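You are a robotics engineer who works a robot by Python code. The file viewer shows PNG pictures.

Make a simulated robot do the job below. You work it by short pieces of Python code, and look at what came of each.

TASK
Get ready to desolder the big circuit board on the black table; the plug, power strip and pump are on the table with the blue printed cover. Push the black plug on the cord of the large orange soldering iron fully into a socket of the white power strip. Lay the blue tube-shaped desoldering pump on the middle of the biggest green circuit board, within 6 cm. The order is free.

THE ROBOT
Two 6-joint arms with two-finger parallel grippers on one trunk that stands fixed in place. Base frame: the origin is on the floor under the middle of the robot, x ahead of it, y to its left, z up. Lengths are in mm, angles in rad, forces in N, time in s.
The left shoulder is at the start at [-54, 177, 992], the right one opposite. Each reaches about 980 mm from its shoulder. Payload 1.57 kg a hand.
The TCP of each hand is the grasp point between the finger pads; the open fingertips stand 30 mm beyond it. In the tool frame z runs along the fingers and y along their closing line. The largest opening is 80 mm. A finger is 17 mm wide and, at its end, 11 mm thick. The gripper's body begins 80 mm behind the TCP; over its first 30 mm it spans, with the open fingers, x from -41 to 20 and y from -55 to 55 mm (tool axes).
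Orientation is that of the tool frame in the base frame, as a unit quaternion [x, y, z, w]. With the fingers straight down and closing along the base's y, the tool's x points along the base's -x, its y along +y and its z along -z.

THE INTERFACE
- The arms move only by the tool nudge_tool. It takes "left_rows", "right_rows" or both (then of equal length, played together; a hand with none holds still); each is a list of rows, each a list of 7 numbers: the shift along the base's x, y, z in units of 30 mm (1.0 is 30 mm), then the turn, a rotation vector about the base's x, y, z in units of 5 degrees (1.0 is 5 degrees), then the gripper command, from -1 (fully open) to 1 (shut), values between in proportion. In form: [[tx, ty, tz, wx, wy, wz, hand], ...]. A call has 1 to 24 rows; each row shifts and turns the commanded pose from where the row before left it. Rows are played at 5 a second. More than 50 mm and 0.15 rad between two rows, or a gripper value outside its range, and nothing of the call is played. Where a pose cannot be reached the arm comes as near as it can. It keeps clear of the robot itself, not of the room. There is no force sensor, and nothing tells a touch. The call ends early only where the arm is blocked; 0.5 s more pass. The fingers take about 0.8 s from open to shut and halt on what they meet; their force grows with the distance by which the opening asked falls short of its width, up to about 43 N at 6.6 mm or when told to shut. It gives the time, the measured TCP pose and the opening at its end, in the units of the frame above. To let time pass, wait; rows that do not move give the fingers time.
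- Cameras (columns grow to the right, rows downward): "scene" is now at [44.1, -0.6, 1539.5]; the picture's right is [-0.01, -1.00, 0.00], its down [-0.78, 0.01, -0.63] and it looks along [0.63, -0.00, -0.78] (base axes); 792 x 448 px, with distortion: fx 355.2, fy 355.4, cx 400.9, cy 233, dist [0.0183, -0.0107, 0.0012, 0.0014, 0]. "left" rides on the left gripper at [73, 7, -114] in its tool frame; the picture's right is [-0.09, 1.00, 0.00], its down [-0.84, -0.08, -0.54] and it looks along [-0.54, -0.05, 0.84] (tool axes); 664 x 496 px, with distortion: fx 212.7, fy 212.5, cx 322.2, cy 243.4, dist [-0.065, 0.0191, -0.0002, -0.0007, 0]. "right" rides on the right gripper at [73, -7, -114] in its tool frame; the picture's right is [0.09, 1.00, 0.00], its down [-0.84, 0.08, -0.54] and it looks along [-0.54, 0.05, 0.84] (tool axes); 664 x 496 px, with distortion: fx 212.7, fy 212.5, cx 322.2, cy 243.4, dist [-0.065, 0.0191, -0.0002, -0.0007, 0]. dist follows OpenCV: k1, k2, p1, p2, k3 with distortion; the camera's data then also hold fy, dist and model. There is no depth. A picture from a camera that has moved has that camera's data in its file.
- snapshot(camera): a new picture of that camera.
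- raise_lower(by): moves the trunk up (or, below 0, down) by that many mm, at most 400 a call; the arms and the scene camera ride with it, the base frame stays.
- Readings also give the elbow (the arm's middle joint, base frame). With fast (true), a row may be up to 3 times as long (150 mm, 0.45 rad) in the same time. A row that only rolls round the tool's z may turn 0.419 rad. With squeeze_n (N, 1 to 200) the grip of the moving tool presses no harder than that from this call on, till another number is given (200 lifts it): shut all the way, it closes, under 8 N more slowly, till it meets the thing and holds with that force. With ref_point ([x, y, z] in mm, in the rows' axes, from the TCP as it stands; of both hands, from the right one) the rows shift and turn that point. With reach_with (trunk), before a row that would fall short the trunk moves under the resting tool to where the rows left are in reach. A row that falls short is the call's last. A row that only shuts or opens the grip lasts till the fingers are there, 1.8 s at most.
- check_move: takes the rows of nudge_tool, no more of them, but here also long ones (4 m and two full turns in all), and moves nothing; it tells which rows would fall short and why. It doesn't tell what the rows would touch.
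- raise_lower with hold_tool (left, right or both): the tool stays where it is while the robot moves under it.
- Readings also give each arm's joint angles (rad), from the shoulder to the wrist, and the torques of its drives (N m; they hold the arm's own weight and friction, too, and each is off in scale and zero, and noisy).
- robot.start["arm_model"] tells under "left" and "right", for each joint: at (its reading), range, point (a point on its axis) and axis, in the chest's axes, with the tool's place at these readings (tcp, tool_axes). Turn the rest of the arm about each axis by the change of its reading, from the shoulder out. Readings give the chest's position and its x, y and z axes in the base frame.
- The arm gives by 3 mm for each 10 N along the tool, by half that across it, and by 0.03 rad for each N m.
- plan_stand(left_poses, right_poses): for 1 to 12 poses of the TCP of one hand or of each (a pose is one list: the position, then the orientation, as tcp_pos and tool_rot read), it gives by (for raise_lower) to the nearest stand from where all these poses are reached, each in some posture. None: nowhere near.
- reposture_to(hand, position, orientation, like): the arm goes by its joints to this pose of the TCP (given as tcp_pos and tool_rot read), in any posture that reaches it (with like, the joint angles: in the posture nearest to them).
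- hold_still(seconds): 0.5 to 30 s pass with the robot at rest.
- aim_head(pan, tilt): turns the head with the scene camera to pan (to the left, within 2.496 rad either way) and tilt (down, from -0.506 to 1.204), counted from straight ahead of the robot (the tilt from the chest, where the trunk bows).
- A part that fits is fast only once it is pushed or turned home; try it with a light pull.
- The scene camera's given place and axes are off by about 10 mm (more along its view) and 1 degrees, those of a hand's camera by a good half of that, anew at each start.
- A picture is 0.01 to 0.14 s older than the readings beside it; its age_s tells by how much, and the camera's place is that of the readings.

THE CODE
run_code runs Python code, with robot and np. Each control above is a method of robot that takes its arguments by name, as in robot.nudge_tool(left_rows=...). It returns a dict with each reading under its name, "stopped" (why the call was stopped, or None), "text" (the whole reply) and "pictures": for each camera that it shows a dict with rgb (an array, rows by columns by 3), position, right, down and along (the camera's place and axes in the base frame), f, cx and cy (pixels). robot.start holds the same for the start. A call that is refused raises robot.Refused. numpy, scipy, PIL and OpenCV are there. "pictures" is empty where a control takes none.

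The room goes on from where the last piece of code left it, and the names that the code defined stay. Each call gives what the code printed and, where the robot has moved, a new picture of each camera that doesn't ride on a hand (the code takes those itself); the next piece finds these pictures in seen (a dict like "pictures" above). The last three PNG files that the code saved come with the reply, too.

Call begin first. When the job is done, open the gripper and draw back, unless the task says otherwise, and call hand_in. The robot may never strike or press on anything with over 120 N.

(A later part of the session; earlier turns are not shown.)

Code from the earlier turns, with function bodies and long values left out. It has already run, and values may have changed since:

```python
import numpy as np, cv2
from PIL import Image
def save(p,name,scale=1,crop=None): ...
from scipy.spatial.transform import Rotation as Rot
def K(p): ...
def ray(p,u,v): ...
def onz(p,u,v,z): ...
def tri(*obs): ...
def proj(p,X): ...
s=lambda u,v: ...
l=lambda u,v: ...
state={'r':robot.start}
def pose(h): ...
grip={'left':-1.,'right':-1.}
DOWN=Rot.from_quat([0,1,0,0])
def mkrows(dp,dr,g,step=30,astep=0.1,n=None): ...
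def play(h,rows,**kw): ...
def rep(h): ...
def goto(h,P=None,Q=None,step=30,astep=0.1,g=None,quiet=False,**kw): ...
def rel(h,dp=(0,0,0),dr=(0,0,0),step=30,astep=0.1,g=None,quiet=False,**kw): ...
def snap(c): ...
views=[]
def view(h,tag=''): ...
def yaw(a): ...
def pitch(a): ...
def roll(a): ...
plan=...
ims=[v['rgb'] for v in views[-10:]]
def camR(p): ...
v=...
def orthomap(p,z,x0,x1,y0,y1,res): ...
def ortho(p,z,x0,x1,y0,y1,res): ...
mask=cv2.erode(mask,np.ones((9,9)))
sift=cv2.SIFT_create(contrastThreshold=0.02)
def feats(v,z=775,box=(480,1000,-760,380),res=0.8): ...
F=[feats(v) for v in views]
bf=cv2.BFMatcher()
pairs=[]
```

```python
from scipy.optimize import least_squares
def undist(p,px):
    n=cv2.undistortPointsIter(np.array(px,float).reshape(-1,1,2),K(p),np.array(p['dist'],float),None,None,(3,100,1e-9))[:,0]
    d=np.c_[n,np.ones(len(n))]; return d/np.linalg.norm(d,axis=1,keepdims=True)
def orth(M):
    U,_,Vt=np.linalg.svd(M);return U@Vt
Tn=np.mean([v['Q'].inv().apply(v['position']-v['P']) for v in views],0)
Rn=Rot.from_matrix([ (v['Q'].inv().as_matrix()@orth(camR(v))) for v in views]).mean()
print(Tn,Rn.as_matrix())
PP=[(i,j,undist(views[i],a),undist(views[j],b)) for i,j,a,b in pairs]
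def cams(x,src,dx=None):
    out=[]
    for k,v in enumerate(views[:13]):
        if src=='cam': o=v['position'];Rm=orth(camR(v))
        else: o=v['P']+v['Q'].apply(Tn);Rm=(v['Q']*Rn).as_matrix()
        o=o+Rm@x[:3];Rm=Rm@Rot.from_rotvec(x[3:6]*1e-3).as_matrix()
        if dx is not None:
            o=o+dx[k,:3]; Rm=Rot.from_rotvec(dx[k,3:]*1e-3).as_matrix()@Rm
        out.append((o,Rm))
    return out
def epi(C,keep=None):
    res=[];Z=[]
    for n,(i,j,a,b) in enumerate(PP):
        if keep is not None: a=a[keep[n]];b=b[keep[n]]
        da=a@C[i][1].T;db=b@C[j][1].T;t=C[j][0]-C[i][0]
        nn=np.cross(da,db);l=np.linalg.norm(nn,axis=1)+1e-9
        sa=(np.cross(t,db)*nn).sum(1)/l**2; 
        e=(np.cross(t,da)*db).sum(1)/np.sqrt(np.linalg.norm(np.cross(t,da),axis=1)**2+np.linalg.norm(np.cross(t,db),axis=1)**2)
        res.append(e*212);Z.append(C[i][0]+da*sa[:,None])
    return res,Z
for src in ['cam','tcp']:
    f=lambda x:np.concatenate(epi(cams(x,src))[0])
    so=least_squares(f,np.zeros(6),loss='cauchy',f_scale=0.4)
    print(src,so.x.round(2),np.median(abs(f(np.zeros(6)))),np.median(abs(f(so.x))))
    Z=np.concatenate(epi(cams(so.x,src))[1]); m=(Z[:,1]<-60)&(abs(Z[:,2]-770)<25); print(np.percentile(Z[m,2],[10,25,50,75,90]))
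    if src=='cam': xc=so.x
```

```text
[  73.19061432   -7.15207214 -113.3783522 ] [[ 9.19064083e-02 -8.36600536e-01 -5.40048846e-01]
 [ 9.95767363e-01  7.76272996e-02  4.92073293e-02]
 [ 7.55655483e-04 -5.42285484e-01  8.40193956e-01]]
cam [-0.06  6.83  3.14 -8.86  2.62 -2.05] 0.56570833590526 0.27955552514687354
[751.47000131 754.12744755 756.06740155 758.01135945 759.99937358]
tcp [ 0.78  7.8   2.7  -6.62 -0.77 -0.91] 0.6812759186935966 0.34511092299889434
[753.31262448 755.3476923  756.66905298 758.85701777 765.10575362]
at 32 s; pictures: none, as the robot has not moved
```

```python
def basecam(v,w=0.6):
    o1=v['position'];R1_=Rot.from_matrix(orth(camR(v)))
    o2=v['P']+v['Q'].apply(Tn);R2_=v['Q']*Rn
    return w*o1+(1-w)*o2,(Rot.from_rotvec((1-w)*(R2_*R1_.inv()).as_rotvec())*R1_).as_matrix()
B=[basecam(v) for v in views[:13]]
def cams2(x):
    dx=x[6:].reshape(-1,6);out=[]
    for k,(o,Rm) in enumerate(B):
        o=o+Rm@x[:3]+dx[k,:3];Rm=Rot.from_rotvec(dx[k,3:]*1e-3).as_matrix()@Rm@Rot.from_rotvec(x[3:6]*1e-3).as_matrix()
        out.append((o,Rm))
    return out
res,_=epi(cams(xc,'cam')); keep=[(abs(r)<2)&(np.random.rand(len(r))<80/len(r)) for r in res]
def f(x):
    e=np.concatenate(epi(cams2(x),keep)[0]); e=np.sign(e)*np.sqrt(np.log1p((e/0.3)**2))*0.7
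    dx=x[6:].reshape(-1,6)
    return np.r_[e,(dx[:,:3]/0.5).ravel(),(dx[:,3:]/1.2).ravel()]
so=least_squares(f,np.r_[xc,np.zeros(78)],max_nfev=30)
xb=so.x; print(xb[:6].round(2)); print(xb[6:].reshape(-1,6).round(2))
print('sd',np.sqrt(np.diag(np.linalg.inv(so.jac.T@so.jac)))[:6].round(2))
res,Z=epi(cams2(xb),keep);print(np.median(abs(np.concatenate(res))))
Z=np.concatenate(Z); m=(Z[:,1]<-60)&(abs(Z[:,2]-757)<6); print(np.percentile(Z[m,2],[10,25,50,75,90]))
print(np.linalg.lstsq(np.c_[Z[m,0]-600,Z[m,1]+300,np.ones(m.sum())],Z[m,2],rcond=None)[0])
def setcam(v,o,Rm):
    d=dict(v); d['position']=o; d['right'],d['down'],d['along']=Rm.T; return d
def corr(v):
    o,Rm=basecam(v); return setcam(v,o+Rm@xb[:3],Rm@Rot.from_rotvec(xb[3:6]*1e-3).as_matrix())
CV=[setcam(v,*c) for v,c in zip(views,cams2(xb))]
Tc=Tn+Rn.apply(xb[:3]); Rc=Rn*Rot.from_rotvec(xb[3:6]*1e-3); print('cam in tool',Tc)
TOOLCAM=setcam(views[0],Tc,Rc.as_matrix())
Image.fromarray(ortho(CV[3],756.5,500,850,-620,0,0.5)).save('a.png')
Image.fromarray(ortho(CV[12],756.5,500,850,-620,0,0.5)).save('b.png')
```

```text
[-0.22  6.7   2.42 -8.21  2.42 -1.1 ]
[[ 0.19  0.23 -0.41  0.05 -0.04  0.36]
 [-0.02 -0.34 -0.34 -0.58  0.2   0.25]
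 [-0.27 -0.32  0.22  0.48  0.22  0.83]
 [ 0.28  0.29  0.14 -0.43  0.1  -0.29]
 [-0.09  0.39  0.12  0.49  1.65  0.59]
 [ 0.31 -0.1   0.55 -0.51 -1.02  0.38]
 [-0.5  -0.12  0.2   0.37 -0.29  0.38]
 [-0.05  0.01  0.04 -0.62 -0.   -0.13]
 [-0.2  -0.46  0.29 -0.37  0.47 -0.32]
 [ 0.28 -0.03 -0.68 -0.62 -0.61 -1.2 ]
 [ 0.27 -0.26  0.05 -0.28 -0.33 -0.01]
 [-0.44  0.12  0.38 -0.29  0.34 -0.14]
 [ 0.24  0.58 -0.55  1.06 -0.18 -0.76]]
sd [0.38 0.54 0.73 1.   1.06 1.27]
0.06989931773131036
[755.07648723 755.70321703 756.05109628 756.35530342 756.94225517]
[ 9.39611143e-04 -1.67194855e-03  7.56088006e+02]
cam in tool [  66.26001486   -6.72809878 -114.9754075 ]
at 32 s; pictures: a.png, b.png
```

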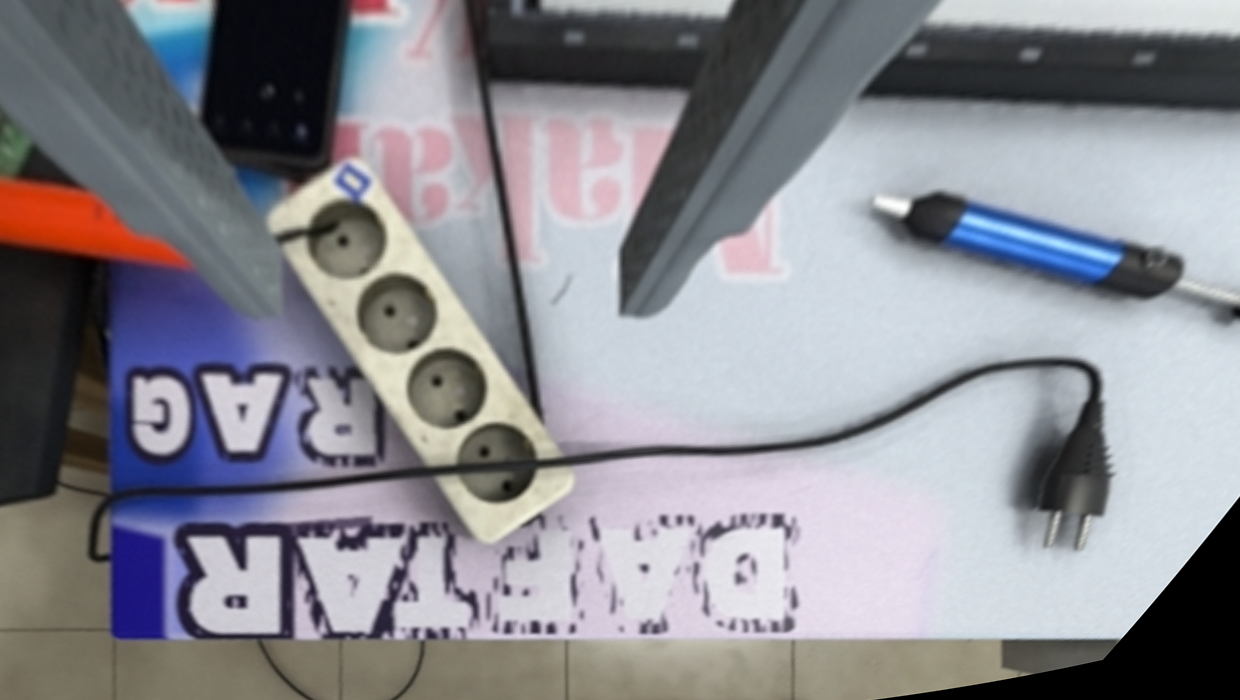

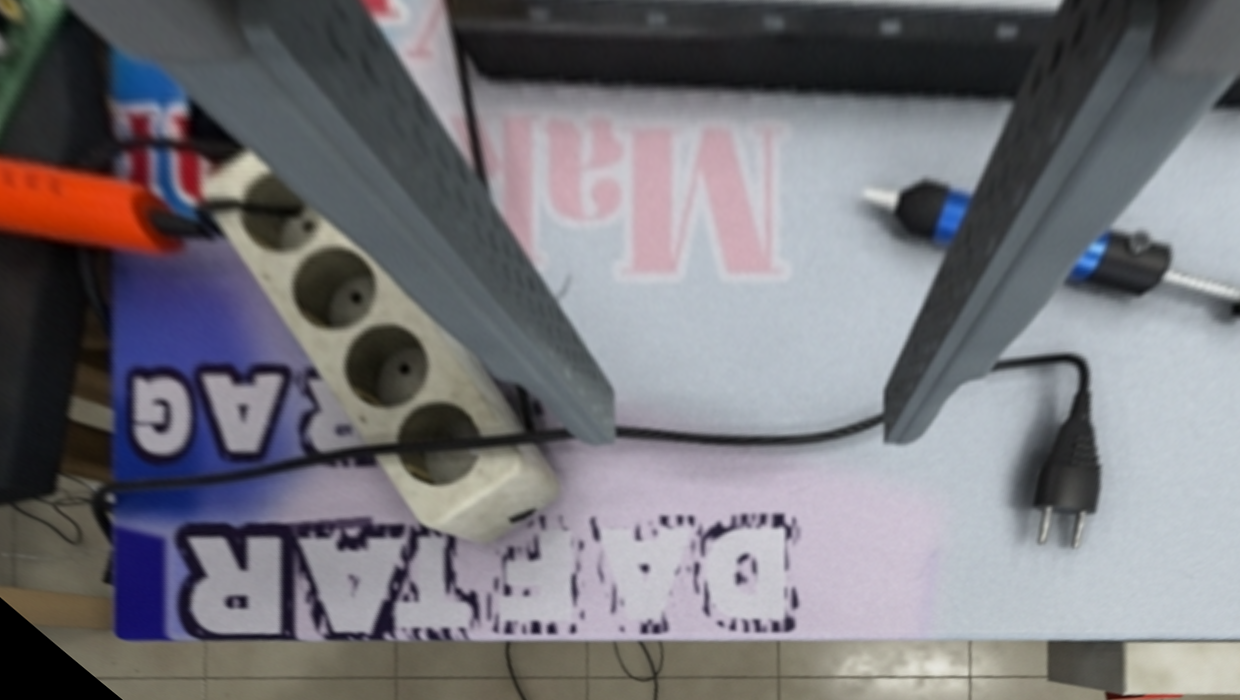

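```python
def cview(tag=''):
    state['r']=robot.hold_still(seconds=0.5)
    v=view('right',tag); return corr(v)
def cropat(p,X,half,scale):
    u,v=proj(p,X)[0]; u0,v0=int(round(u))-half,int(round(v))-half
    im=Image.fromarray(p['rgb']).crop((u0,v0,u0+2*half,v0+2*half)).resize((2*half*scale,2*half*scale),Image.BICUBIC)
    return np.array(im),(u0,v0)
PL=[605,-535,765]
goto('right',[600,-535,850],DOWN)
goto('right',[640,-528,830],DOWN); PV1=cview('plug')
goto('right',[570,-528,815],DOWN); PV2=cview('plug')
goto('right',[600,-528,850],DOWN)
goto('right',[600,-560,830],yaw(-80)*DOWN); PV3=cview('plug')
goto('right',[600,-500,830],yaw(80)*DOWN,astep=0.14); PV4=cview('plug')
cs=[cropat(p,PL,70,5) for p in (PV1,PV2,PV3,PV4)]; print([c[1] for c in cs])
Image.fromarray(np.vstack([np.hstack([cs[0][0],cs[1][0]]),np.hstack([cs[2][0],cs[3][0]])])).save('a.png')
```

```text
right t 33.3 [ 598.5 -536.5  849.7] rot [ 0.004  1.     0.    -0.002] open 80.1 J [0.515, 1.166, 0.0, 1.463, 0.066, 1.449, -0.511] T [2.52, -28.92, -0.32, -10.02, -0.06, -0.09, 0.02]
right t 33.9 [ 610.  -532.3  844.8] rot [ 0.     1.    -0.003  0.001] open 80.1 J [0.501, 1.316, 0.0, 1.319, 0.065, 1.445, -0.506] T [2.01, -29.23, -0.2, -9.65, 0.1, -0.12, -0.01]
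right t 35.4 [ 572.1 -529.1  816. ] rot [0.    1.    0.002 0.   ] open 80.1 J [0.522, 1.028, 0.0, 1.717, 0.075, 1.45, -0.527] T [2.25, -27.32, 0.02, -9.91, -0.05, 0.04, 0.04]
right t 36.8 [ 599.8 -527.4  849.5] rot [ 0.     1.     0.002 -0.001] open 80.1 J [0.506, 1.138, 0.0, 1.491, 0.072, 1.45, -0.511] T [2.09, -27.93, 0.09, -10.02, 0.14, -0.05, 0.03]
right t 40.3 [ 599.4 -558.   827.9] rot [ 0.6451  0.7641 -0.003  -0.006 ] open 80.1 J [0.539, 1.482, 0.0, 1.264, 0.061, 1.47, 0.859] T [1.65, -27.74, -0.02, -9.01, 0.16, 0.08, -0.05]
right t 41.2 [ 599.3 -558.9  828.8] rot [ 0.644  0.765 -0.003 -0.004] open 80.1 J [0.539, 1.48, 0.0, 1.26, 0.061, 1.468, 0.859] T [2.1, -29.07, 0.1, -9.76, -0.02, 0.09, 0.02]
[(252, 113), (241, 164), (267, 100), (268, 101)]
at 42 s; pictures: scene, a.png
```

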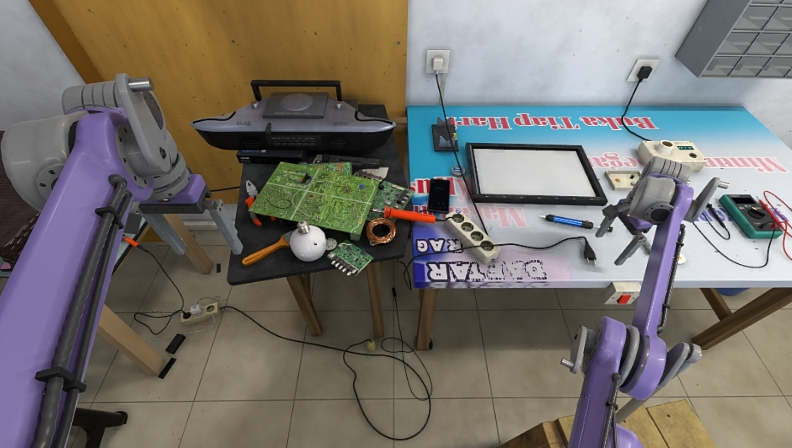

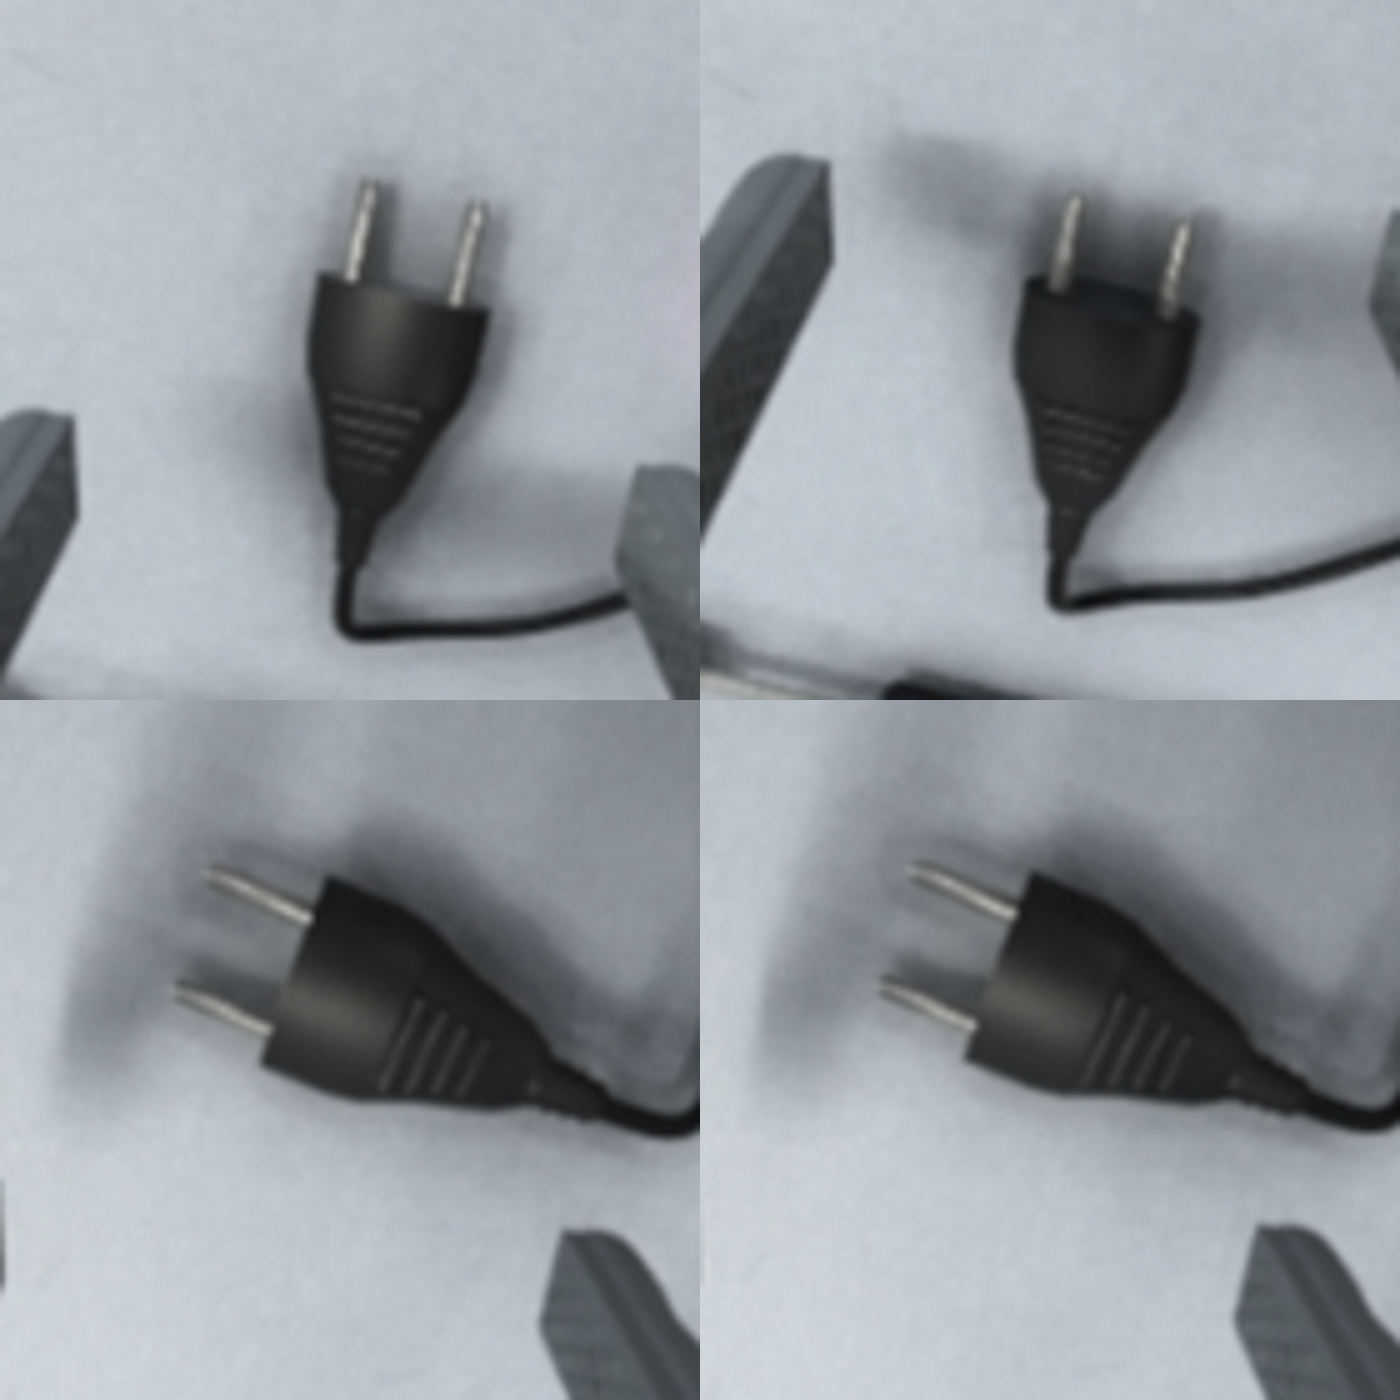

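```python
print(state['r']['text'])
r=robot.check_move(right_rows=mkrows(np.array([0,58,0]),np.radians([0,0,160]),-1,astep=0.14)); print(r['text'])
def cp(k,x,y):
    p=(PV1,PV2,PV3,PV4)[k]; x-=700*(k%2); y-=700*(k//2); return (p,cs[k][1][0]+(x+.5)/5-.5,cs[k][1][1]+(y+.5)/5-.5)
print('pinA tip',tri(cp(0,371,180),cp(1,1076,193),cp(2,175,989)))
print('pinB tip',tri(cp(0,479,203),cp(1,1187,221),cp(2,204,871)))
print('cornerA',tri(cp(0,319,272),cp(1,1027,280),cp(2,261,1065)))
print('cornerB',tri(cp(0,491,309),cp(1,1201,318),cp(2,329,876)))
print('relief end',tri(cp(0,349,570),cp(1,1061,557),cp(2,606,1107)))
print('relief start',tri(cp(0,358,520),cp(1,1067,515),cp(2,541,1081)))
print('rib1',tri(cp(0,377,405),cp(1,1084,416),cp(2,401,1044)))
print('rib4',tri(cp(0,363,468),cp(1,1074,473),cp(2,478,1066)))
```

```text
t: 41.7
left_tcp_pos: [400.2, 298.3, 1097.0]
left_tool_rot: [-0.001, 1.0, 0.0, -0.001]
left_opening: 80.0
left_joint angles: [0.295, 0.017, 0.0, 1.492, 0.038, 1.445, -0.297]
left_joint torques: [0.94, -10.82, 0.15, -7.76, -0.12, 0.16, 0.0]
left_elbow: [0.7, 176.7, 1344.5]
right_tcp_pos: [598.8, -558.9, 829.0]
right_tool_rot: [0.644, 0.765, -0.003, -0.004]
right_opening: 80.1
right_joint angles: [0.539, 1.48, 0.0, 1.26, 0.061, 1.468, 0.859]
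right_joint torques: [2.47, -28.89, -0.05, -9.51, 0.0, 0.02, 0.0]
right_elbow: [243.7, -352.6, 997.3]
trunk travel left (down, up): [-287.0, 40.0]
chest position: [-77.7, 1.3, 1010.4]
chest axes: [[0.9915, 0.0, -0.1302], [0.0, 1.0, 0.0], [0.1302, 0.0, 0.9915]]
head pan, tilt: [-0.007, 0.895]
right hand would fall short: row 2, 5, 8, 10, 12, 14, 17, 19 (row 2: joint 2 at its end (1 is at the shoulder); short by 3.0 mm and 0.07 rad; another posture of the arm reaches the last pose; with reach_with the robot looks for a place from which the rows are in reach)
pinA tip (array([ 575. , -533.6,  762.1]), [0.5, 0.3, 0.2])
pinB tip (array([ 575.9, -514.9,  767.4]), [0.6, 0.2, 0.5])
cornerA (array([ 591.3, -541.2,  763.7]), [0.6, 0.7, 0.1])
cornerB (array([ 593.8, -510.3,  767.8]), [0.4, 0.4, 0.1])
relief end (array([ 646.4, -530.7,  773. ]), [0.6, 0.3, 0.4])
relief start (array([ 634.7, -530. ,  773.8]), [0.7, 0.3, 0.9])
rib1 (array([ 610.6, -529.2,  776.2]), [0.3, 0.4, 0.1])
rib4 (array([ 623.6, -529.9,  775.1]), [0.8, 0.5, 0.5])
at 42 s; pictures: scene
```

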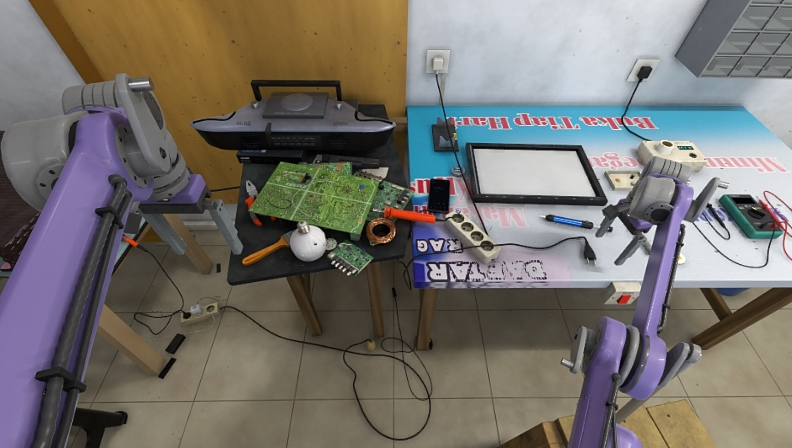

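```python
goto('right',[540,-480,900],yaw(-40)*DOWN,astep=0.14)
goto('right',[520,-430,950],DOWN,astep=0.14)
def pq(P,Q): return [float(x) for x in list(P)+list(Q.as_quat())]
def ps(name,h,*poses):
    try:
        r=robot.plan_stand(**{h+'_poses':[pq(*p) for p in poses]}); print(name,'|',r['text'].replace('\n',' ')[:200])
    except robot.Refused as e: print(name,'refused',e)
for a in (0,15,25,35,45):
    Q=pitch(a)*DOWN; P=np.array([607,-527,762])-Q.apply([0,0,27])
    ps('pick %d'%a,'right',(P,Q))
    Q=pitch(a)*yaw(-179)*DOWN
    ps('pick flip %d'%a,'right',(P,Q))
for a in (-45,-55,-65):
    for fl in (0,180):
        Q=yaw(-55.6)*pitch(a)*yaw(fl)*DOWN; P=np.array([655,-222,805])-Q.apply([0,0,27])
        ps('ins %d %d R'%(a,fl),'right',(P,Q)); ps('ins %d %d L'%(a,fl),'left',(P,Q))
ps('pump','right',([715,-500,790],yaw(75)*DOWN)); ps('pump2','right',([715,-500,790],yaw(-105)*DOWN))
ps('board','right',([730,190,860],yaw(75)*DOWN))
ps('push','right',([680,-205,850],yaw(34.4)*DOWN))
```

```text
right t 42.2 [ 598.5 -558.2  830.4] rot [ 0.6418  0.7668 -0.004  -0.003 ] open 80.1 J [0.539, 1.466, 0.0, 1.272, 0.061, 1.468, 0.85] T [1.79, -29.39, 0.3, -9.58, 0.03, 0.05, 0.03]
right t 42.7 [ 597.5 -556.9  832.4] rot [ 0.6309  0.7758 -0.004  -0.01  ] open 80.1 J [0.538, 1.443, 0.0, 1.29, 0.063, 1.48, 0.824] T [1.96, -28.97, -0.15, -9.87, 0.08, 0.08, 0.03]
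pick 0 | by: None
pick flip 0 | by: None
pick 15 | by: None
pick flip 15 | by: None
pick 25 | by: None
pick flip 25 | by: None
pick 35 | by: None
pick flip 35 | by: None
pick 45 | by: None
pick flip 45 | by: None
ins -45 0 R | by: 0.0
ins -45 0 L | by: 0.0
ins -45 180 R | by: 0.0
ins -45 180 L | by: 0.0
ins -55 0 R | by: 0.0
ins -55 0 L | by: 0.0
ins -55 180 R | by: 0.0
ins -55 180 L | by: 0.0
ins -65 0 R | by: 0.0
ins -65 0 L | by: 0.0
ins -65 180 R | by: 0.0
ins -65 180 L | by: 0.0
pump | by: None
pump2 | by: None
board | by: None
push | by: None
at 43 s; pictures: scene
```

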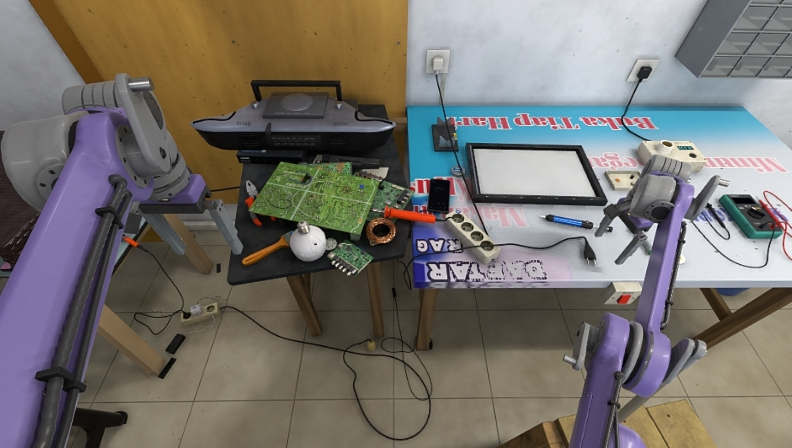

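```python
print(state['r']['text']); print(state['r'].keys())
for dp in ([-30,15,0],[0,0,30],[-30,15,30]):
    r=robot.check_move(right_rows=mkrows(np.array(dp)*2,np.zeros(3),-1)); print(dp,r['text'],r.keys())
```

```text
t: 42.7
left_tcp_pos: [400.0, 298.5, 1097.1]
left_tool_rot: [-0.001, 1.0, 0.0, -0.001]
left_opening: 80.0
left_joint angles: [0.295, 0.017, 0.0, 1.492, 0.038, 1.447, -0.297]
left_joint torques: [1.0, -10.83, 0.12, -7.22, -0.18, 0.11, -0.04]
left_elbow: [0.7, 176.7, 1344.5]
right_tcp_pos: [597.5, -556.9, 832.4]
right_tool_rot: [0.631, 0.776, -0.004, -0.01]
right_opening: 80.1
right_joint angles: [0.538, 1.443, 0.0, 1.29, 0.063, 1.48, 0.824]
right_joint torques: [1.96, -28.97, -0.15, -9.87, 0.08, 0.08, 0.03]
right_elbow: [247.3, -349.6, 1009.8]
right hand out of reach, approached as far as the arm can: row 1 (row 1: joint 2 at its end (1 is at the shoulder); short by 17.0 mm and 0.105 rad)
right joints allow a turn about the tool's z of: [2.094, -3.84]
trunk travel left (down, up): [-287.0, 40.0]
chest position: [-77.9, 1.4, 1010.4]
chest axes: [[0.9915, 0.0, -0.1299], [0.0, 1.0, -0.0001], [0.1299, 0.0001, 0.9915]]
head pan, tilt: [-0.007, 0.895]
dict_keys(['stopped', 'text', 't', 'left_tcp_pos', 'left_tool_rot', 'left_opening', 'left_joint angles', 'left_joint torques', 'left_elbow', 'right_tcp_pos', 'right_tool_rot', 'right_opening', 'right_joint angles', 'right_joint torques', 'right_elbow', 'right hand out of reach, approached as far as the arm can', "right joints allow a turn about the tool's z of", 'trunk travel left (down, up)', 'chest position', 'chest axes', 'head pan, tilt', 'pictures'])
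[-30, 15, 0] right hand would fall short: row 1, 2, 3 (row 1: joint 2 at its end (1 is at the shoulder); short by 22.0 mm and 0.0 rad; another posture of the arm reaches the last pose; with reach_with the robot looks for a place from which the rows are in reach) dict_keys(['stopped', 'text', 'right hand would fall short', 'pictures'])
[0, 0, 30] right hand would fall short: row 2 (row 2: the arm is stretched; short by 29.0 mm and 0.0 rad; no clear posture reaches the last pose from here; it does with the tool turned by [-0.14, -0.227, 0.0] rad about the base axes; with reach_with the robot looks for a place from which the rows are in reach) dict_keys(['stopped', 'text', 'right hand would fall short', 'pictures'])
[-30, 15, 30] right hand would fall short: row 1, 2, 3 (row 1: joint 2 at its end (1 is at the shoulder); short by 27.0 mm and 0.0 rad; another posture of the arm reaches the last pose; with reach_with the robot looks for a place from which the rows are in reach) dict_keys(['stopped', 'text', 'right hand would fall short', 'pictures'])
at 43 s; pictures: scene
```

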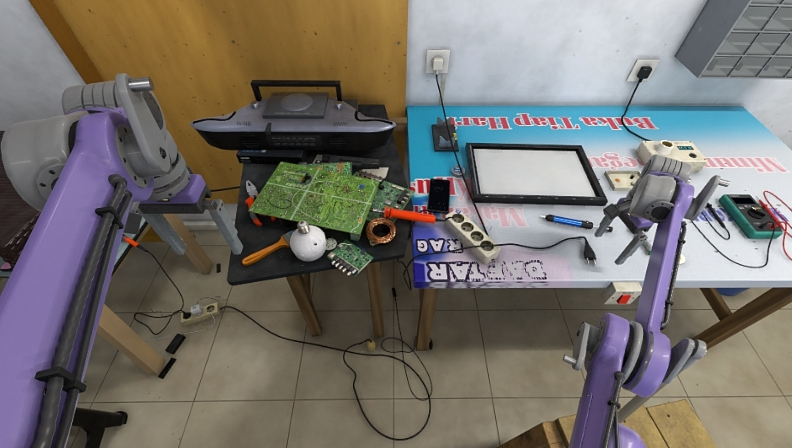

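```python
def chest():
    r=state['r']; return np.array(r['chest position'],float),orth(np.array(r['chest axes'],float).T)
def fk(h,J,ch=None):
    c,Rch=ch or chest(); s=1 if h=='left' else -1
    j1,j2,_,j4,j5,j6,j7=J
    R1=Rot.from_rotvec([0,0,s*j1])
    w=np.array([30,s*176.6,0])+R1.apply([343.2*np.sin(j2)+316.8*np.sin(j4)+100,0,343.2*np.cos(j2)+316.8*np.cos(j4)])
    Rw=R1*Rot.from_rotvec([-s*j5,0,0])*Rot.from_rotvec([0,j6,0])
    Rt=Rw*Rot.from_rotvec([-s*j7,0,0])*Rot.from_matrix(np.array([[0,0,1],[0,1,0],[-1,0,0]]))
    return c+Rch@(w+Rw.apply([220,0,0])),Rot.from_matrix(Rch)*Rt
for h in ('left','right'):
    for rr in (robot.start,state['r']):
        P,Q=fk(h,rr[h+'_joint angles'],(np.array(rr['chest position']),orth(np.array(rr['chest axes']).T)))
        print(h,P.round(1),Q.as_quat().round(3),rr[h+'_tcp_pos'],rr[h+'_tool_rot'])
LO=np.array([-2.251,-0.907,0.489,-2.862,-2.007,-3.0]);HI=np.array([2.251,1.466,2.915,2.862,2.007,3.0])
def ik(h,P,Q,ch=None):
    c,Rch=ch or chest(); s=1 if h=='left' else -1
    w=Rch.T@(np.array(P,float)-Q.apply([0,0,220])-c)-np.array([30,s*176.6,0])
    a=np.arctan2(w[1],w[0]); r=np.hypot(w[0],w[1])-100; z=w[2]; d=np.hypot(r,z)
    if d>660: return None,660-d
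    b=np.arctan2(r,z); j2=b-np.arccos((343.2**2+d*d-316.8**2)/(2*343.2*d)); j4=b+np.arccos((316.8**2+d*d-343.2**2)/(2*316.8*d))
    M=Rot.from_rotvec([0,0,-a])*Rot.from_matrix(Rch.T)*Q*Rot.from_matrix(np.array([[0,0,1],[0,1,0],[-1,0,0]])).inv()
    e=M.as_euler('XYX')
    return np.array([s*a,j2,0,j4,-s*e[0],e[1],-s*e[2]]).round(3),round(660-d,1)
Jt,m=ik('right',[540,-470,930],yaw(-50)*DOWN); print(Jt,m)
J0=np.array(state['r']['right_joint angles'])
for t in np.linspace(0,1,8): print(fk('right',J0+(Jt-J0)*t)[0].round(0))
```

```text
left [ 454.    64.4 1073.8] [ 0.  1. -0. -0.] [453.6, 66.1, 1074.2] [-0.001, 1.0, 0.0, -0.001]
left [ 399.5  300.6 1099. ] [-0.  1. -0. -0.] [400.0, 298.5, 1097.1] [-0.001, 1.0, 0.0, -0.001]
right [ 320.2 -314.7 1009.5] [-0.     1.    -0.     0.001] [319.1, -313.7, 1010.1] [0.0, 1.0, 0.001, 0.0]
right [ 598.7 -555.2  833.9] [ 0.631  0.776 -0.004 -0.01 ] [597.5, -556.9, 832.4] [0.631, 0.776, -0.004, -0.01]
[0.481 0.707 0.    1.705 0.061 1.455 0.388] 80.3
[ 599. -555.  834.]
[ 603. -549.  851.]
[ 603. -541.  867.]
[ 599. -531.  883.]
[ 590. -518.  897.]
[ 578. -504.  910.]
[ 561. -487.  921.]
[ 540. -470.  930.]
at 43 s; pictures: none, as the robot has not moved
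```

```python
Q=yaw(-50)*DOWN
r=robot.reposture_to(hand='right',position=[540,-470,930],orientation=[float(x) for x in Q.as_quat()],like=[float(x) for x in Jt]); state['r']=r
print(r['text'])
_play=play
def play(h,rows,**kw):
    for i in range(0,len(rows),24):
        r=robot.nudge_tool(**{h+'_rows':[[float(x) for x in q] for q in rows[i:i+24]]},**kw); state['r']=r
        short=[k for k in r if 'out of reach' in k or 'short' in k or 'block' in k]
        if r['stopped'] or short:
            print(r['text']); raise RuntimeError('move fell short / stopped')
    return r
```

```text
t: 45.3
left_tcp_pos: [400.2, 297.4, 1099.7]
left_tool_rot: [-0.001, 1.0, 0.0, -0.001]
left_opening: 80.0
left_joint angles: [0.297, 0.031, 0.0, 1.353, 0.045, 1.422, -0.3]
left_joint torques: [1.56, -11.46, -0.29, -8.26, -0.19, 0.05, -0.09]
left_elbow: [3.4, 179.3, 1313.1]
right_tcp_pos: [542.7, -472.1, 933.7]
right_tool_rot: [0.425, 0.905, 0.001, -0.017]
right_opening: 80.1
right_joint angles: [0.478, 1.48, 0.0, 0.71, 0.07, 1.466, 0.396]
right_joint torques: [2.0, -26.97, 0.12, -7.84, 0.06, 0.1, 0.04]
right_elbow: [245.3, -332.3, 959.2]
trunk travel left (down, up): [-287.0, 40.0]
chest position: [-90.3, 0.3, 978.7]
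chest axes: [[0.988, 0.0, -0.1547], [0.0, 1.0, 0.0], [0.1547, 0.0, 0.988]]
head pan, tilt: [-0.007, 0.895]
at 45 s; pictures: scene
```

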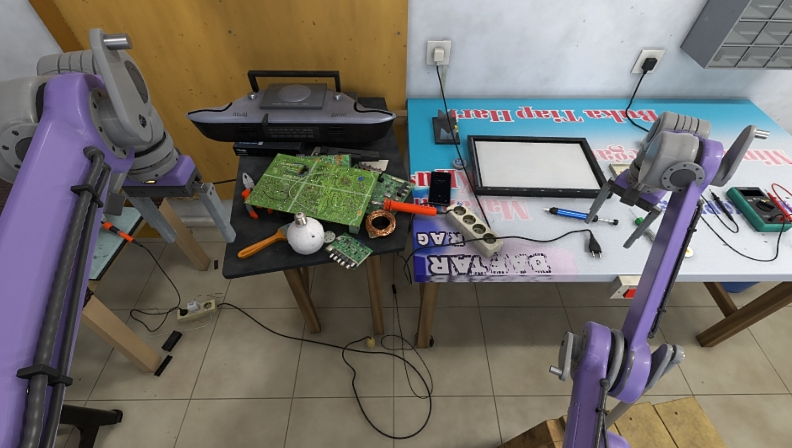

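```python
def stat(h='right'):
    r=state['r']; print(r[h+'_tcp_pos'],r[h+'_joint angles'],'chest',r['chest position'],[ (k,r[k]) for k in r if 'reach' in k],r['stopped'])
def tcp_for(theta,d,j1=0.45,Q=yaw(-50)*DOWN):
    c,Rch=chest()
    w=np.array([30,-176.6,0])+Rot.from_rotvec([0,0,-j1]).apply([d*np.sin(theta)+100,0,d*np.cos(theta)])
    return c+Rch@w+Q.apply([0,0,220])
def soft(h,P,Q,step=15):
    p,q=pose(h); r=robot.nudge_tool(**{h+'_rows':[[float(x) for x in w] for w in mkrows(np.array(P)-p,(Q*q.inv()).as_rotvec(),grip[h],step)]}); state['r']=r; stat(h)
Q=yaw(-50)*DOWN
for th,d in [(1.1,640),(1.08,655),(1.04,664),(1.0,664)]:
    P=tcp_for(th,d); print(P.round()); soft('right',P,Q)
```

```text
[ 581. -468.  947.]
[577.5, -466.8, 944.3] [0.45, 1.48, 0.0, 0.777, 0.063, 1.424, 0.419] chest [-85.1, -0.5, 998.1] [] None
[ 592. -472.  994.]
[592.3, -470.9, 993.1] [0.449, 1.232, 0.0, 0.909, 0.054, 1.431, 0.412] chest [-83.1, 0.4, 997.2] [] None
[ 594. -469. 1020.]
[590.4, -467.9, 1014.9] [0.45, 1.306, 0.0, 0.853, 0.061, 1.45, 0.419] chest [-76.2, -0.2, 1016.4] [('right hand out of reach, approached as far as the arm can', 'row 2 (row 2: the arm is stretched; short by 8.0 mm and 0.0 rad)')] None
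[ 586. -463. 1077.]
[586.7, -463.4, 1070.5] [0.452, 1.056, 0.0, 0.967, 0.054, 1.466, 0.419] chest [-72.2, 0.4, 1019.5] [('right hand out of reach, approached as far as the arm can', 'row 5 (row 5: the arm is stretched; short by 4.0 mm and 0.0 rad)')] None
at 52 s; pictures: scene
```

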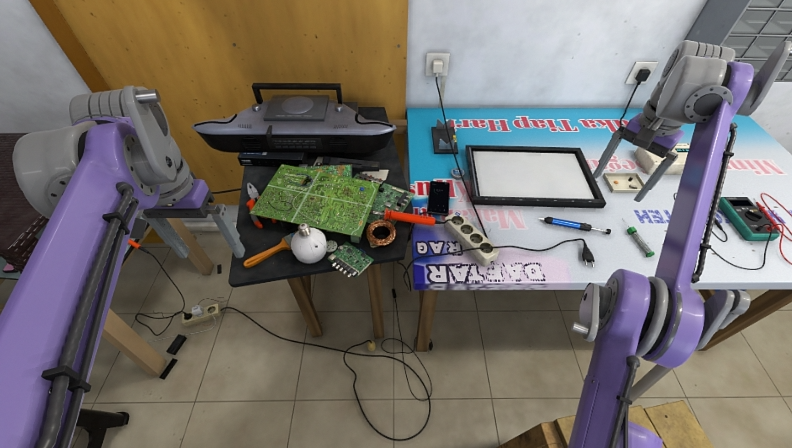

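```python
for k in range(4):
    J=state['r']['right_joint angles']
    if J[3]-J[1]>0.03: break
    th=(J[1]+J[3])/2-0.04
    P=tcp_for(th,668); print(P.round()); soft('right',P,Q,step=40)
```

```text
[ 585. -460. 1100.]
[585.9, -464.3, 1073.3] [0.452, 1.042, 0.0, 0.976, 0.054, 1.464, 0.419] chest [-72.0, 0.3, 1019.6] [('right hand out of reach, approached as far as the arm can', 'row 1 (row 1: the arm is stretched; short by 28.0 mm and 0.0 rad)')] None
[ 585. -459. 1102.]
[586.8, -462.5, 1074.7] [0.452, 1.049, 0.0, 0.963, 0.054, 1.464, 0.419] chest [-72.0, 0.3, 1019.6] [('right hand out of reach, approached as far as the arm can', 'row 1 (row 1: the arm is stretched; short by 28.0 mm and 0.0 rad)')] None
[ 584. -459. 1103.]
[584.4, -463.0, 1078.7] [0.452, 1.04, 0.0, 0.963, 0.054, 1.464, 0.419] chest [-72.1, 0.4, 1019.6] [('right hand out of reach, approached as far as the arm can', 'row 1 (row 1: the arm is stretched; short by 24.0 mm and 0.0 rad)')] None
[ 582. -458. 1106.]
[582.4, -461.5, 1080.3] [0.452, 1.047, 0.0, 0.944, 0.054, 1.464, 0.419] chest [-71.9, 0.3, 1019.6] [('right hand out of reach, approached as far as the arm can', 'row 1 (row 1: the arm is stretched; short by 26.0 mm and 0.0 rad)')] None
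at 54 s; pictures: scene
```

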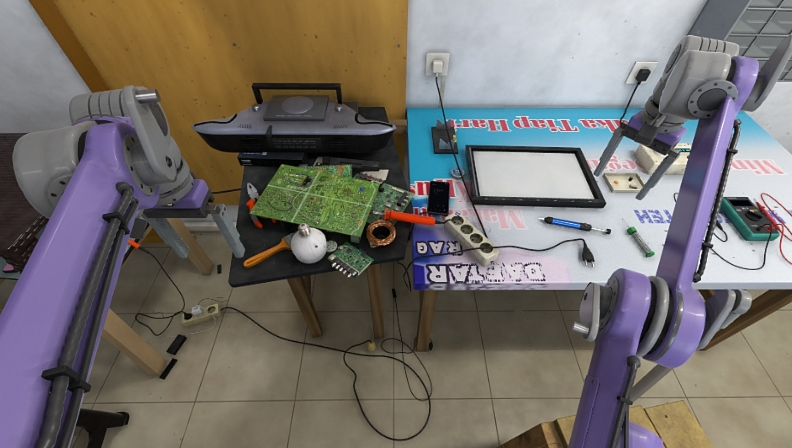

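```python
Jt=np.array([0.45,0.55,0,1.2,0.054,1.46,0.419]); P,Q=fk('right',Jt); print(P,Q.as_quat())
r=robot.reposture_to(hand='right',position=[float(x) for x in P],orientation=[float(x) for x in Q.as_quat()],like=[float(x) for x in Jt]); state['r']=r
print(r['text'])
```

```text
[ 521.03458122 -426.20979435 1138.76584628] [4.22319886e-01 9.06445042e-01 8.60288502e-04 1.59966051e-03]
t: 55.9
left_tcp_pos: [400.6, 300.3, 1099.9]
left_tool_rot: [0.0, 1.0, 0.0, -0.001]
left_opening: 80.0
left_joint angles: [0.295, 0.016, 0.0, 1.538, 0.035, 1.456, -0.297]
left_joint torques: [1.33, -10.45, 0.34, -8.16, -0.17, 0.03, -0.12]
left_elbow: [4.8, 176.0, 1354.6]
right_tcp_pos: [521.6, -426.2, 1140.1]
right_tool_rot: [0.423, 0.906, 0.0, 0.001]
right_opening: 80.1
right_joint angles: [0.449, 1.168, 0.0, 0.529, 0.054, 1.461, 0.422]
right_joint torques: [1.99, -24.52, -0.13, -6.66, 0.08, 0.1, 0.04]
right_elbow: [256.2, -311.1, 1111.0]
trunk travel left (down, up): [-296.0, 32.0]
chest position: [-71.9, 0.3, 1019.6]
chest axes: [[0.9929, 0.0, -0.1193], [0.0, 1.0, 0.0], [0.1193, 0.0, 0.9929]]
head pan, tilt: [-0.007, 0.895]
at 56 s; pictures: scene
```

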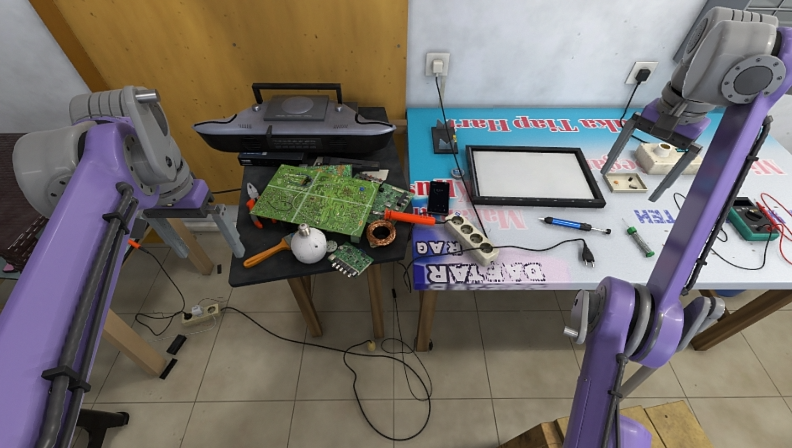

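```python
J0=np.array(state['r']['right_joint angles'])
Jt=np.array([0.5,0.05,0,0.6,0.054,1.46,0.419])
for t in np.linspace(0,1,6): print(fk('right',J0+(Jt-J0)*t)[0].round(0))
P,Q=fk('right',Jt)
r=robot.reposture_to(hand='right',position=[float(x) for x in P],orientation=[float(x) for x in Q.as_quat()],like=[float(x) for x in Jt]); state['r']=r
print(r['text'])
```

```text
[ 522. -426. 1139.]
[ 497. -417. 1207.]
[ 459. -400. 1266.]
[ 410. -378. 1314.]
[ 352. -350. 1347.]
[ 289. -320. 1365.]
t: 59.2
left_tcp_pos: [400.5, 300.4, 1099.9]
left_tool_rot: [0.0, 1.0, 0.0, -0.001]
left_opening: 80.0
left_joint angles: [0.295, 0.016, 0.0, 1.538, 0.035, 1.456, -0.297]
left_joint torques: [1.09, -10.56, 0.26, -7.91, -0.16, 0.07, -0.1]
left_elbow: [4.8, 176.0, 1354.6]
right_tcp_pos: [288.0, -318.7, 1364.1]
right_tool_rot: [0.443, 0.896, 0.001, 0.004]
right_opening: 80.1
right_joint angles: [0.501, 0.051, 0.0, 0.602, 0.059, 1.459, 0.414]
right_joint torques: [0.48, -9.72, -0.05, -7.1, 0.01, 0.11, 0.0]
right_elbow: [12.8, -181.9, 1353.6]
trunk travel left (down, up): [-296.0, 32.0]
chest position: [-72.0, 0.3, 1019.6]
chest axes: [[0.9929, 0.0, -0.1193], [0.0, 1.0, 0.0], [0.1193, 0.0, 0.9929]]
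head pan, tilt: [-0.007, 0.895]
at 59 s; pictures: scene
```

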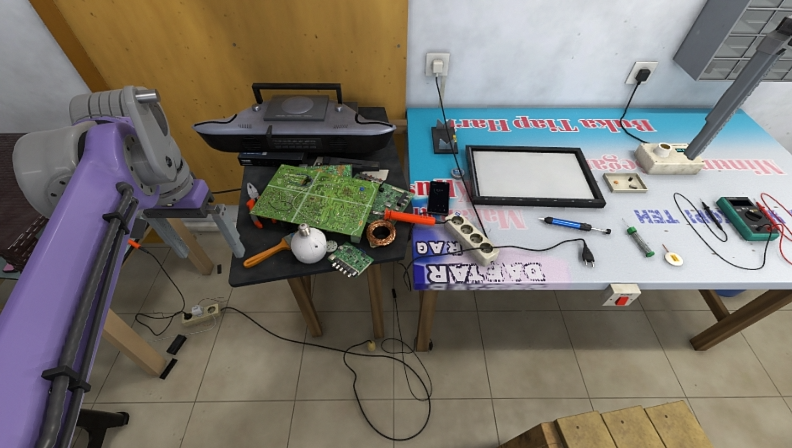

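```python
SK=setcam(seen['scene'],seen['scene']['position'],camR(seen['scene']))
def guard(h,p,q,dp,dr,minm=6):
    for t in np.linspace(0.05,1,20):
        J,m=ik(h,p+dp*t,Rot.from_rotvec(dr*t)*q)
        if J is None or m<minm: raise RuntimeError('guard: reach margin %s at t=%.2f'%(m,t))
        j=np.delete(J,2)
        if (j<LO+0.02).any() or (j>HI-0.02).any(): raise RuntimeError('guard: joint limit %s at t=%.2f'%(J,t))
def goto(h,P=None,Q=None,step=30,astep=0.1,g=None,quiet=False,minm=6,**kw):
    p,q=pose(h)
    if g is not None: grip[h]=g
    dp=np.zeros(3) if P is None else np.array(P,float)-p
    dr=np.zeros(3) if Q is None else (Q*q.inv()).as_rotvec()
    guard(h,p,q,dp,dr,minm)
    r=play(h,mkrows(dp,dr,grip[h],step,astep),**kw)
    if not quiet: rep(h)
    return r
goto('right',[450,-320,1080],DOWN)
r=robot.raise_lower(by=30,hold_tool='both'); state['r']=r; print(r['text'])
```

```text
right t 61.8 [ 449.7 -321.1 1081.4] rot [ 0.003  1.    -0.003 -0.003] open 80.1 J [0.302, 0.18, 0.0, 1.557, 0.028, 1.457, -0.298] T [0.93, -15.88, -0.23, -9.81, 0.07, -0.07, 0.08]
t: 63.0
left_tcp_pos: [396.5, 299.4, 1099.0]
left_tool_rot: [0.0, 1.0, 0.0, -0.001]
left_opening: 80.0
left_joint angles: [0.297, 0.01, 0.0, 1.698, 0.021, 1.501, -0.298]
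left_joint torques: [0.72, -8.75, 0.16, -8.03, -0.05, 0.01, -0.02]
left_elbow: [4.8, 176.7, 1388.4]
right_tcp_pos: [448.9, -320.7, 1080.7]
right_tool_rot: [0.004, 1.0, -0.004, -0.001]
right_opening: 80.1
right_joint angles: [0.307, 0.178, 0.0, 1.723, 0.014, 1.501, -0.298]
right_joint torques: [-0.04, -14.72, -0.08, -10.16, 0.14, -0.13, 0.03]
right_elbow: [58.6, -196.4, 1377.4]
trunk travel left (down, up): [-326.0, 2.0]
chest position: [-51.8, 0.6, 1046.9]
chest axes: [[0.9974, 0.0, -0.0723], [0.0, 1.0, 0.0], [0.0723, 0.0, 0.9974]]
head pan, tilt: [-0.007, 0.895]
at 63 s; pictures: scene
```

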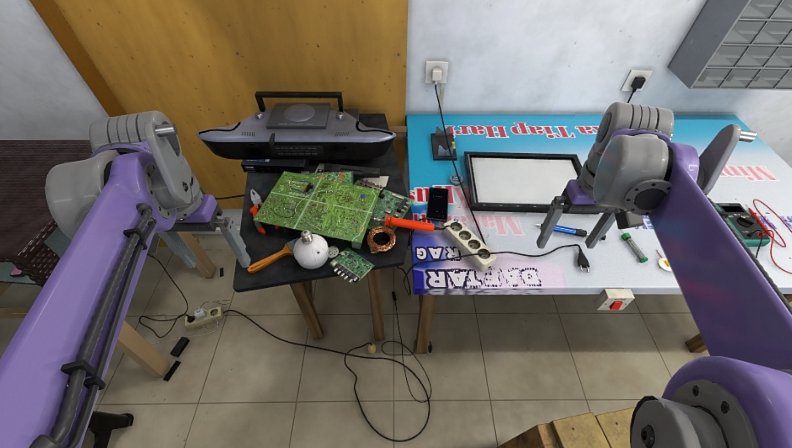

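```python
for a in (0,-10,-20):
    Q=pitch(a)*DOWN; print('pick',a,ik('right',np.array([607,-527,759])-Q.apply([0,0,30]),Q))
for a in (-15,-20,-25,-30):
    Q=yaw(-16)*pitch(a)*yaw(90)*DOWN; print('pump',a,ik('right',np.array([722,-510,760])-Q.apply([0,0,30]),Q))
print('push',ik('right',[655,-222,830],yaw(34.4-90)*DOWN),ik('right',[690,-198,830],yaw(34.4-90)*DOWN))
goto('right',[600,-250,930],DOWN)
goto('right',[680,-222,870],DOWN); SV1=cview('strip')
goto('right',[630,-280,860],yaw(-55)*DOWN); SV2=cview('strip')
goto('right',[660,-200,865],yaw(34)*DOWN,astep=0.14); SV3=cview('strip')
goto('right',[680,-262,855],yaw(-30)*DOWN,astep=0.14); SV4=cview('strip')
SC=[665,-213,790]
cs=[cropat(p,SC,100,4) for p in (SV1,SV2,SV3,SV4)]; print([c[1] for c in cs])
Image.fromarray(np.vstack([np.hstack([cs[0][0],cs[1][0]]),np.hstack([cs[2][0],cs[3][0]])])).save('a.png')
```

```text
pick 0 (array([ 0.508,  1.224,  0.   ,  1.915,  0.035,  1.508, -0.51 ]), np.float64(38.9))
pick -10 (array([ 0.539,  1.101,  0.   ,  2.073,  0.129,  1.359, -0.553]), np.float64(76.2))
pick -20 (array([ 0.572,  1.029,  0.   ,  2.208,  0.238,  1.22 , -0.614]), np.float64(111.1))
pump -15 (array([ 0.434,  1.418,  0.   ,  1.717,  0.073,  1.247, -1.734]), np.float64(7.3))
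pump -20 (array([ 0.438,  1.296,  0.   ,  1.875,  0.09 ,  1.161, -1.744]), np.float64(27.4))
pump -25 (array([ 0.442,  1.227,  0.   ,  1.984,  0.109,  1.075, -1.756]), np.float64(46.6))
pump -30 (array([ 0.446,  1.182,  0.   ,  2.075,  0.131,  0.99 , -1.771]), np.float64(64.7))
push (array([0.068, 0.997, 0.   , 2.001, 0.005, 1.499, 0.902]), np.float64(81.2)) (array([0.031, 1.113, 0.   , 1.876, 0.002, 1.498, 0.939]), np.float64(47.4))
right t 65.0 [ 603.9 -252.   931.2] rot [-0.001  1.     0.     0.002] open 80.1 J [0.122, 0.702, 0.0, 1.929, 0.009, 1.496, -0.122] T [0.22, -23.34, 0.12, -9.25, 0.14, -0.12, -0.01]
right t 66.3 [ 677.9 -218.8  870.3] rot [-0.001  1.     0.    -0.001] open 80.1 J [0.061, 1.005, 0.0, 1.852, 0.003, 1.497, -0.063] T [0.14, -27.11, 0.17, -9.25, 0.14, -0.13, 0.05]
right t 69.2 [ 629.9 -281.8  858.1] rot [0.4608 0.8875 0.002  0.001 ] open 80.1 J [0.162, 0.894, 0.0, 2.007, 0.014, 1.496, 0.794] T [0.07, -25.19, -0.38, -8.95, 0.01, 0.05, -0.02]
right t 72.4 [ 658.  -201.7  866. ] rot [-0.2939  0.9558  0.     -0.002 ] open 80.1 J [0.035, 0.949, 0.0, 1.923, 0.002, 1.501, -0.632] T [0.21, -25.7, 0.16, -9.15, -0.02, 0.02, 0.07]
right t 75.0 [ 682.3 -260.   855. ] rot [ 0.262   0.9651 -0.004   0.    ] open 80.1 J [0.115, 1.059, 0.0, 1.848, 0.002, 1.499, 0.414] T [0.6, -27.76, -0.07, -9.43, 0.07, -0.06, -0.03]
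[(230, 76), (308, 60), (208, 88), (267, 53)]
at 75 s; pictures: scene, a.png
```

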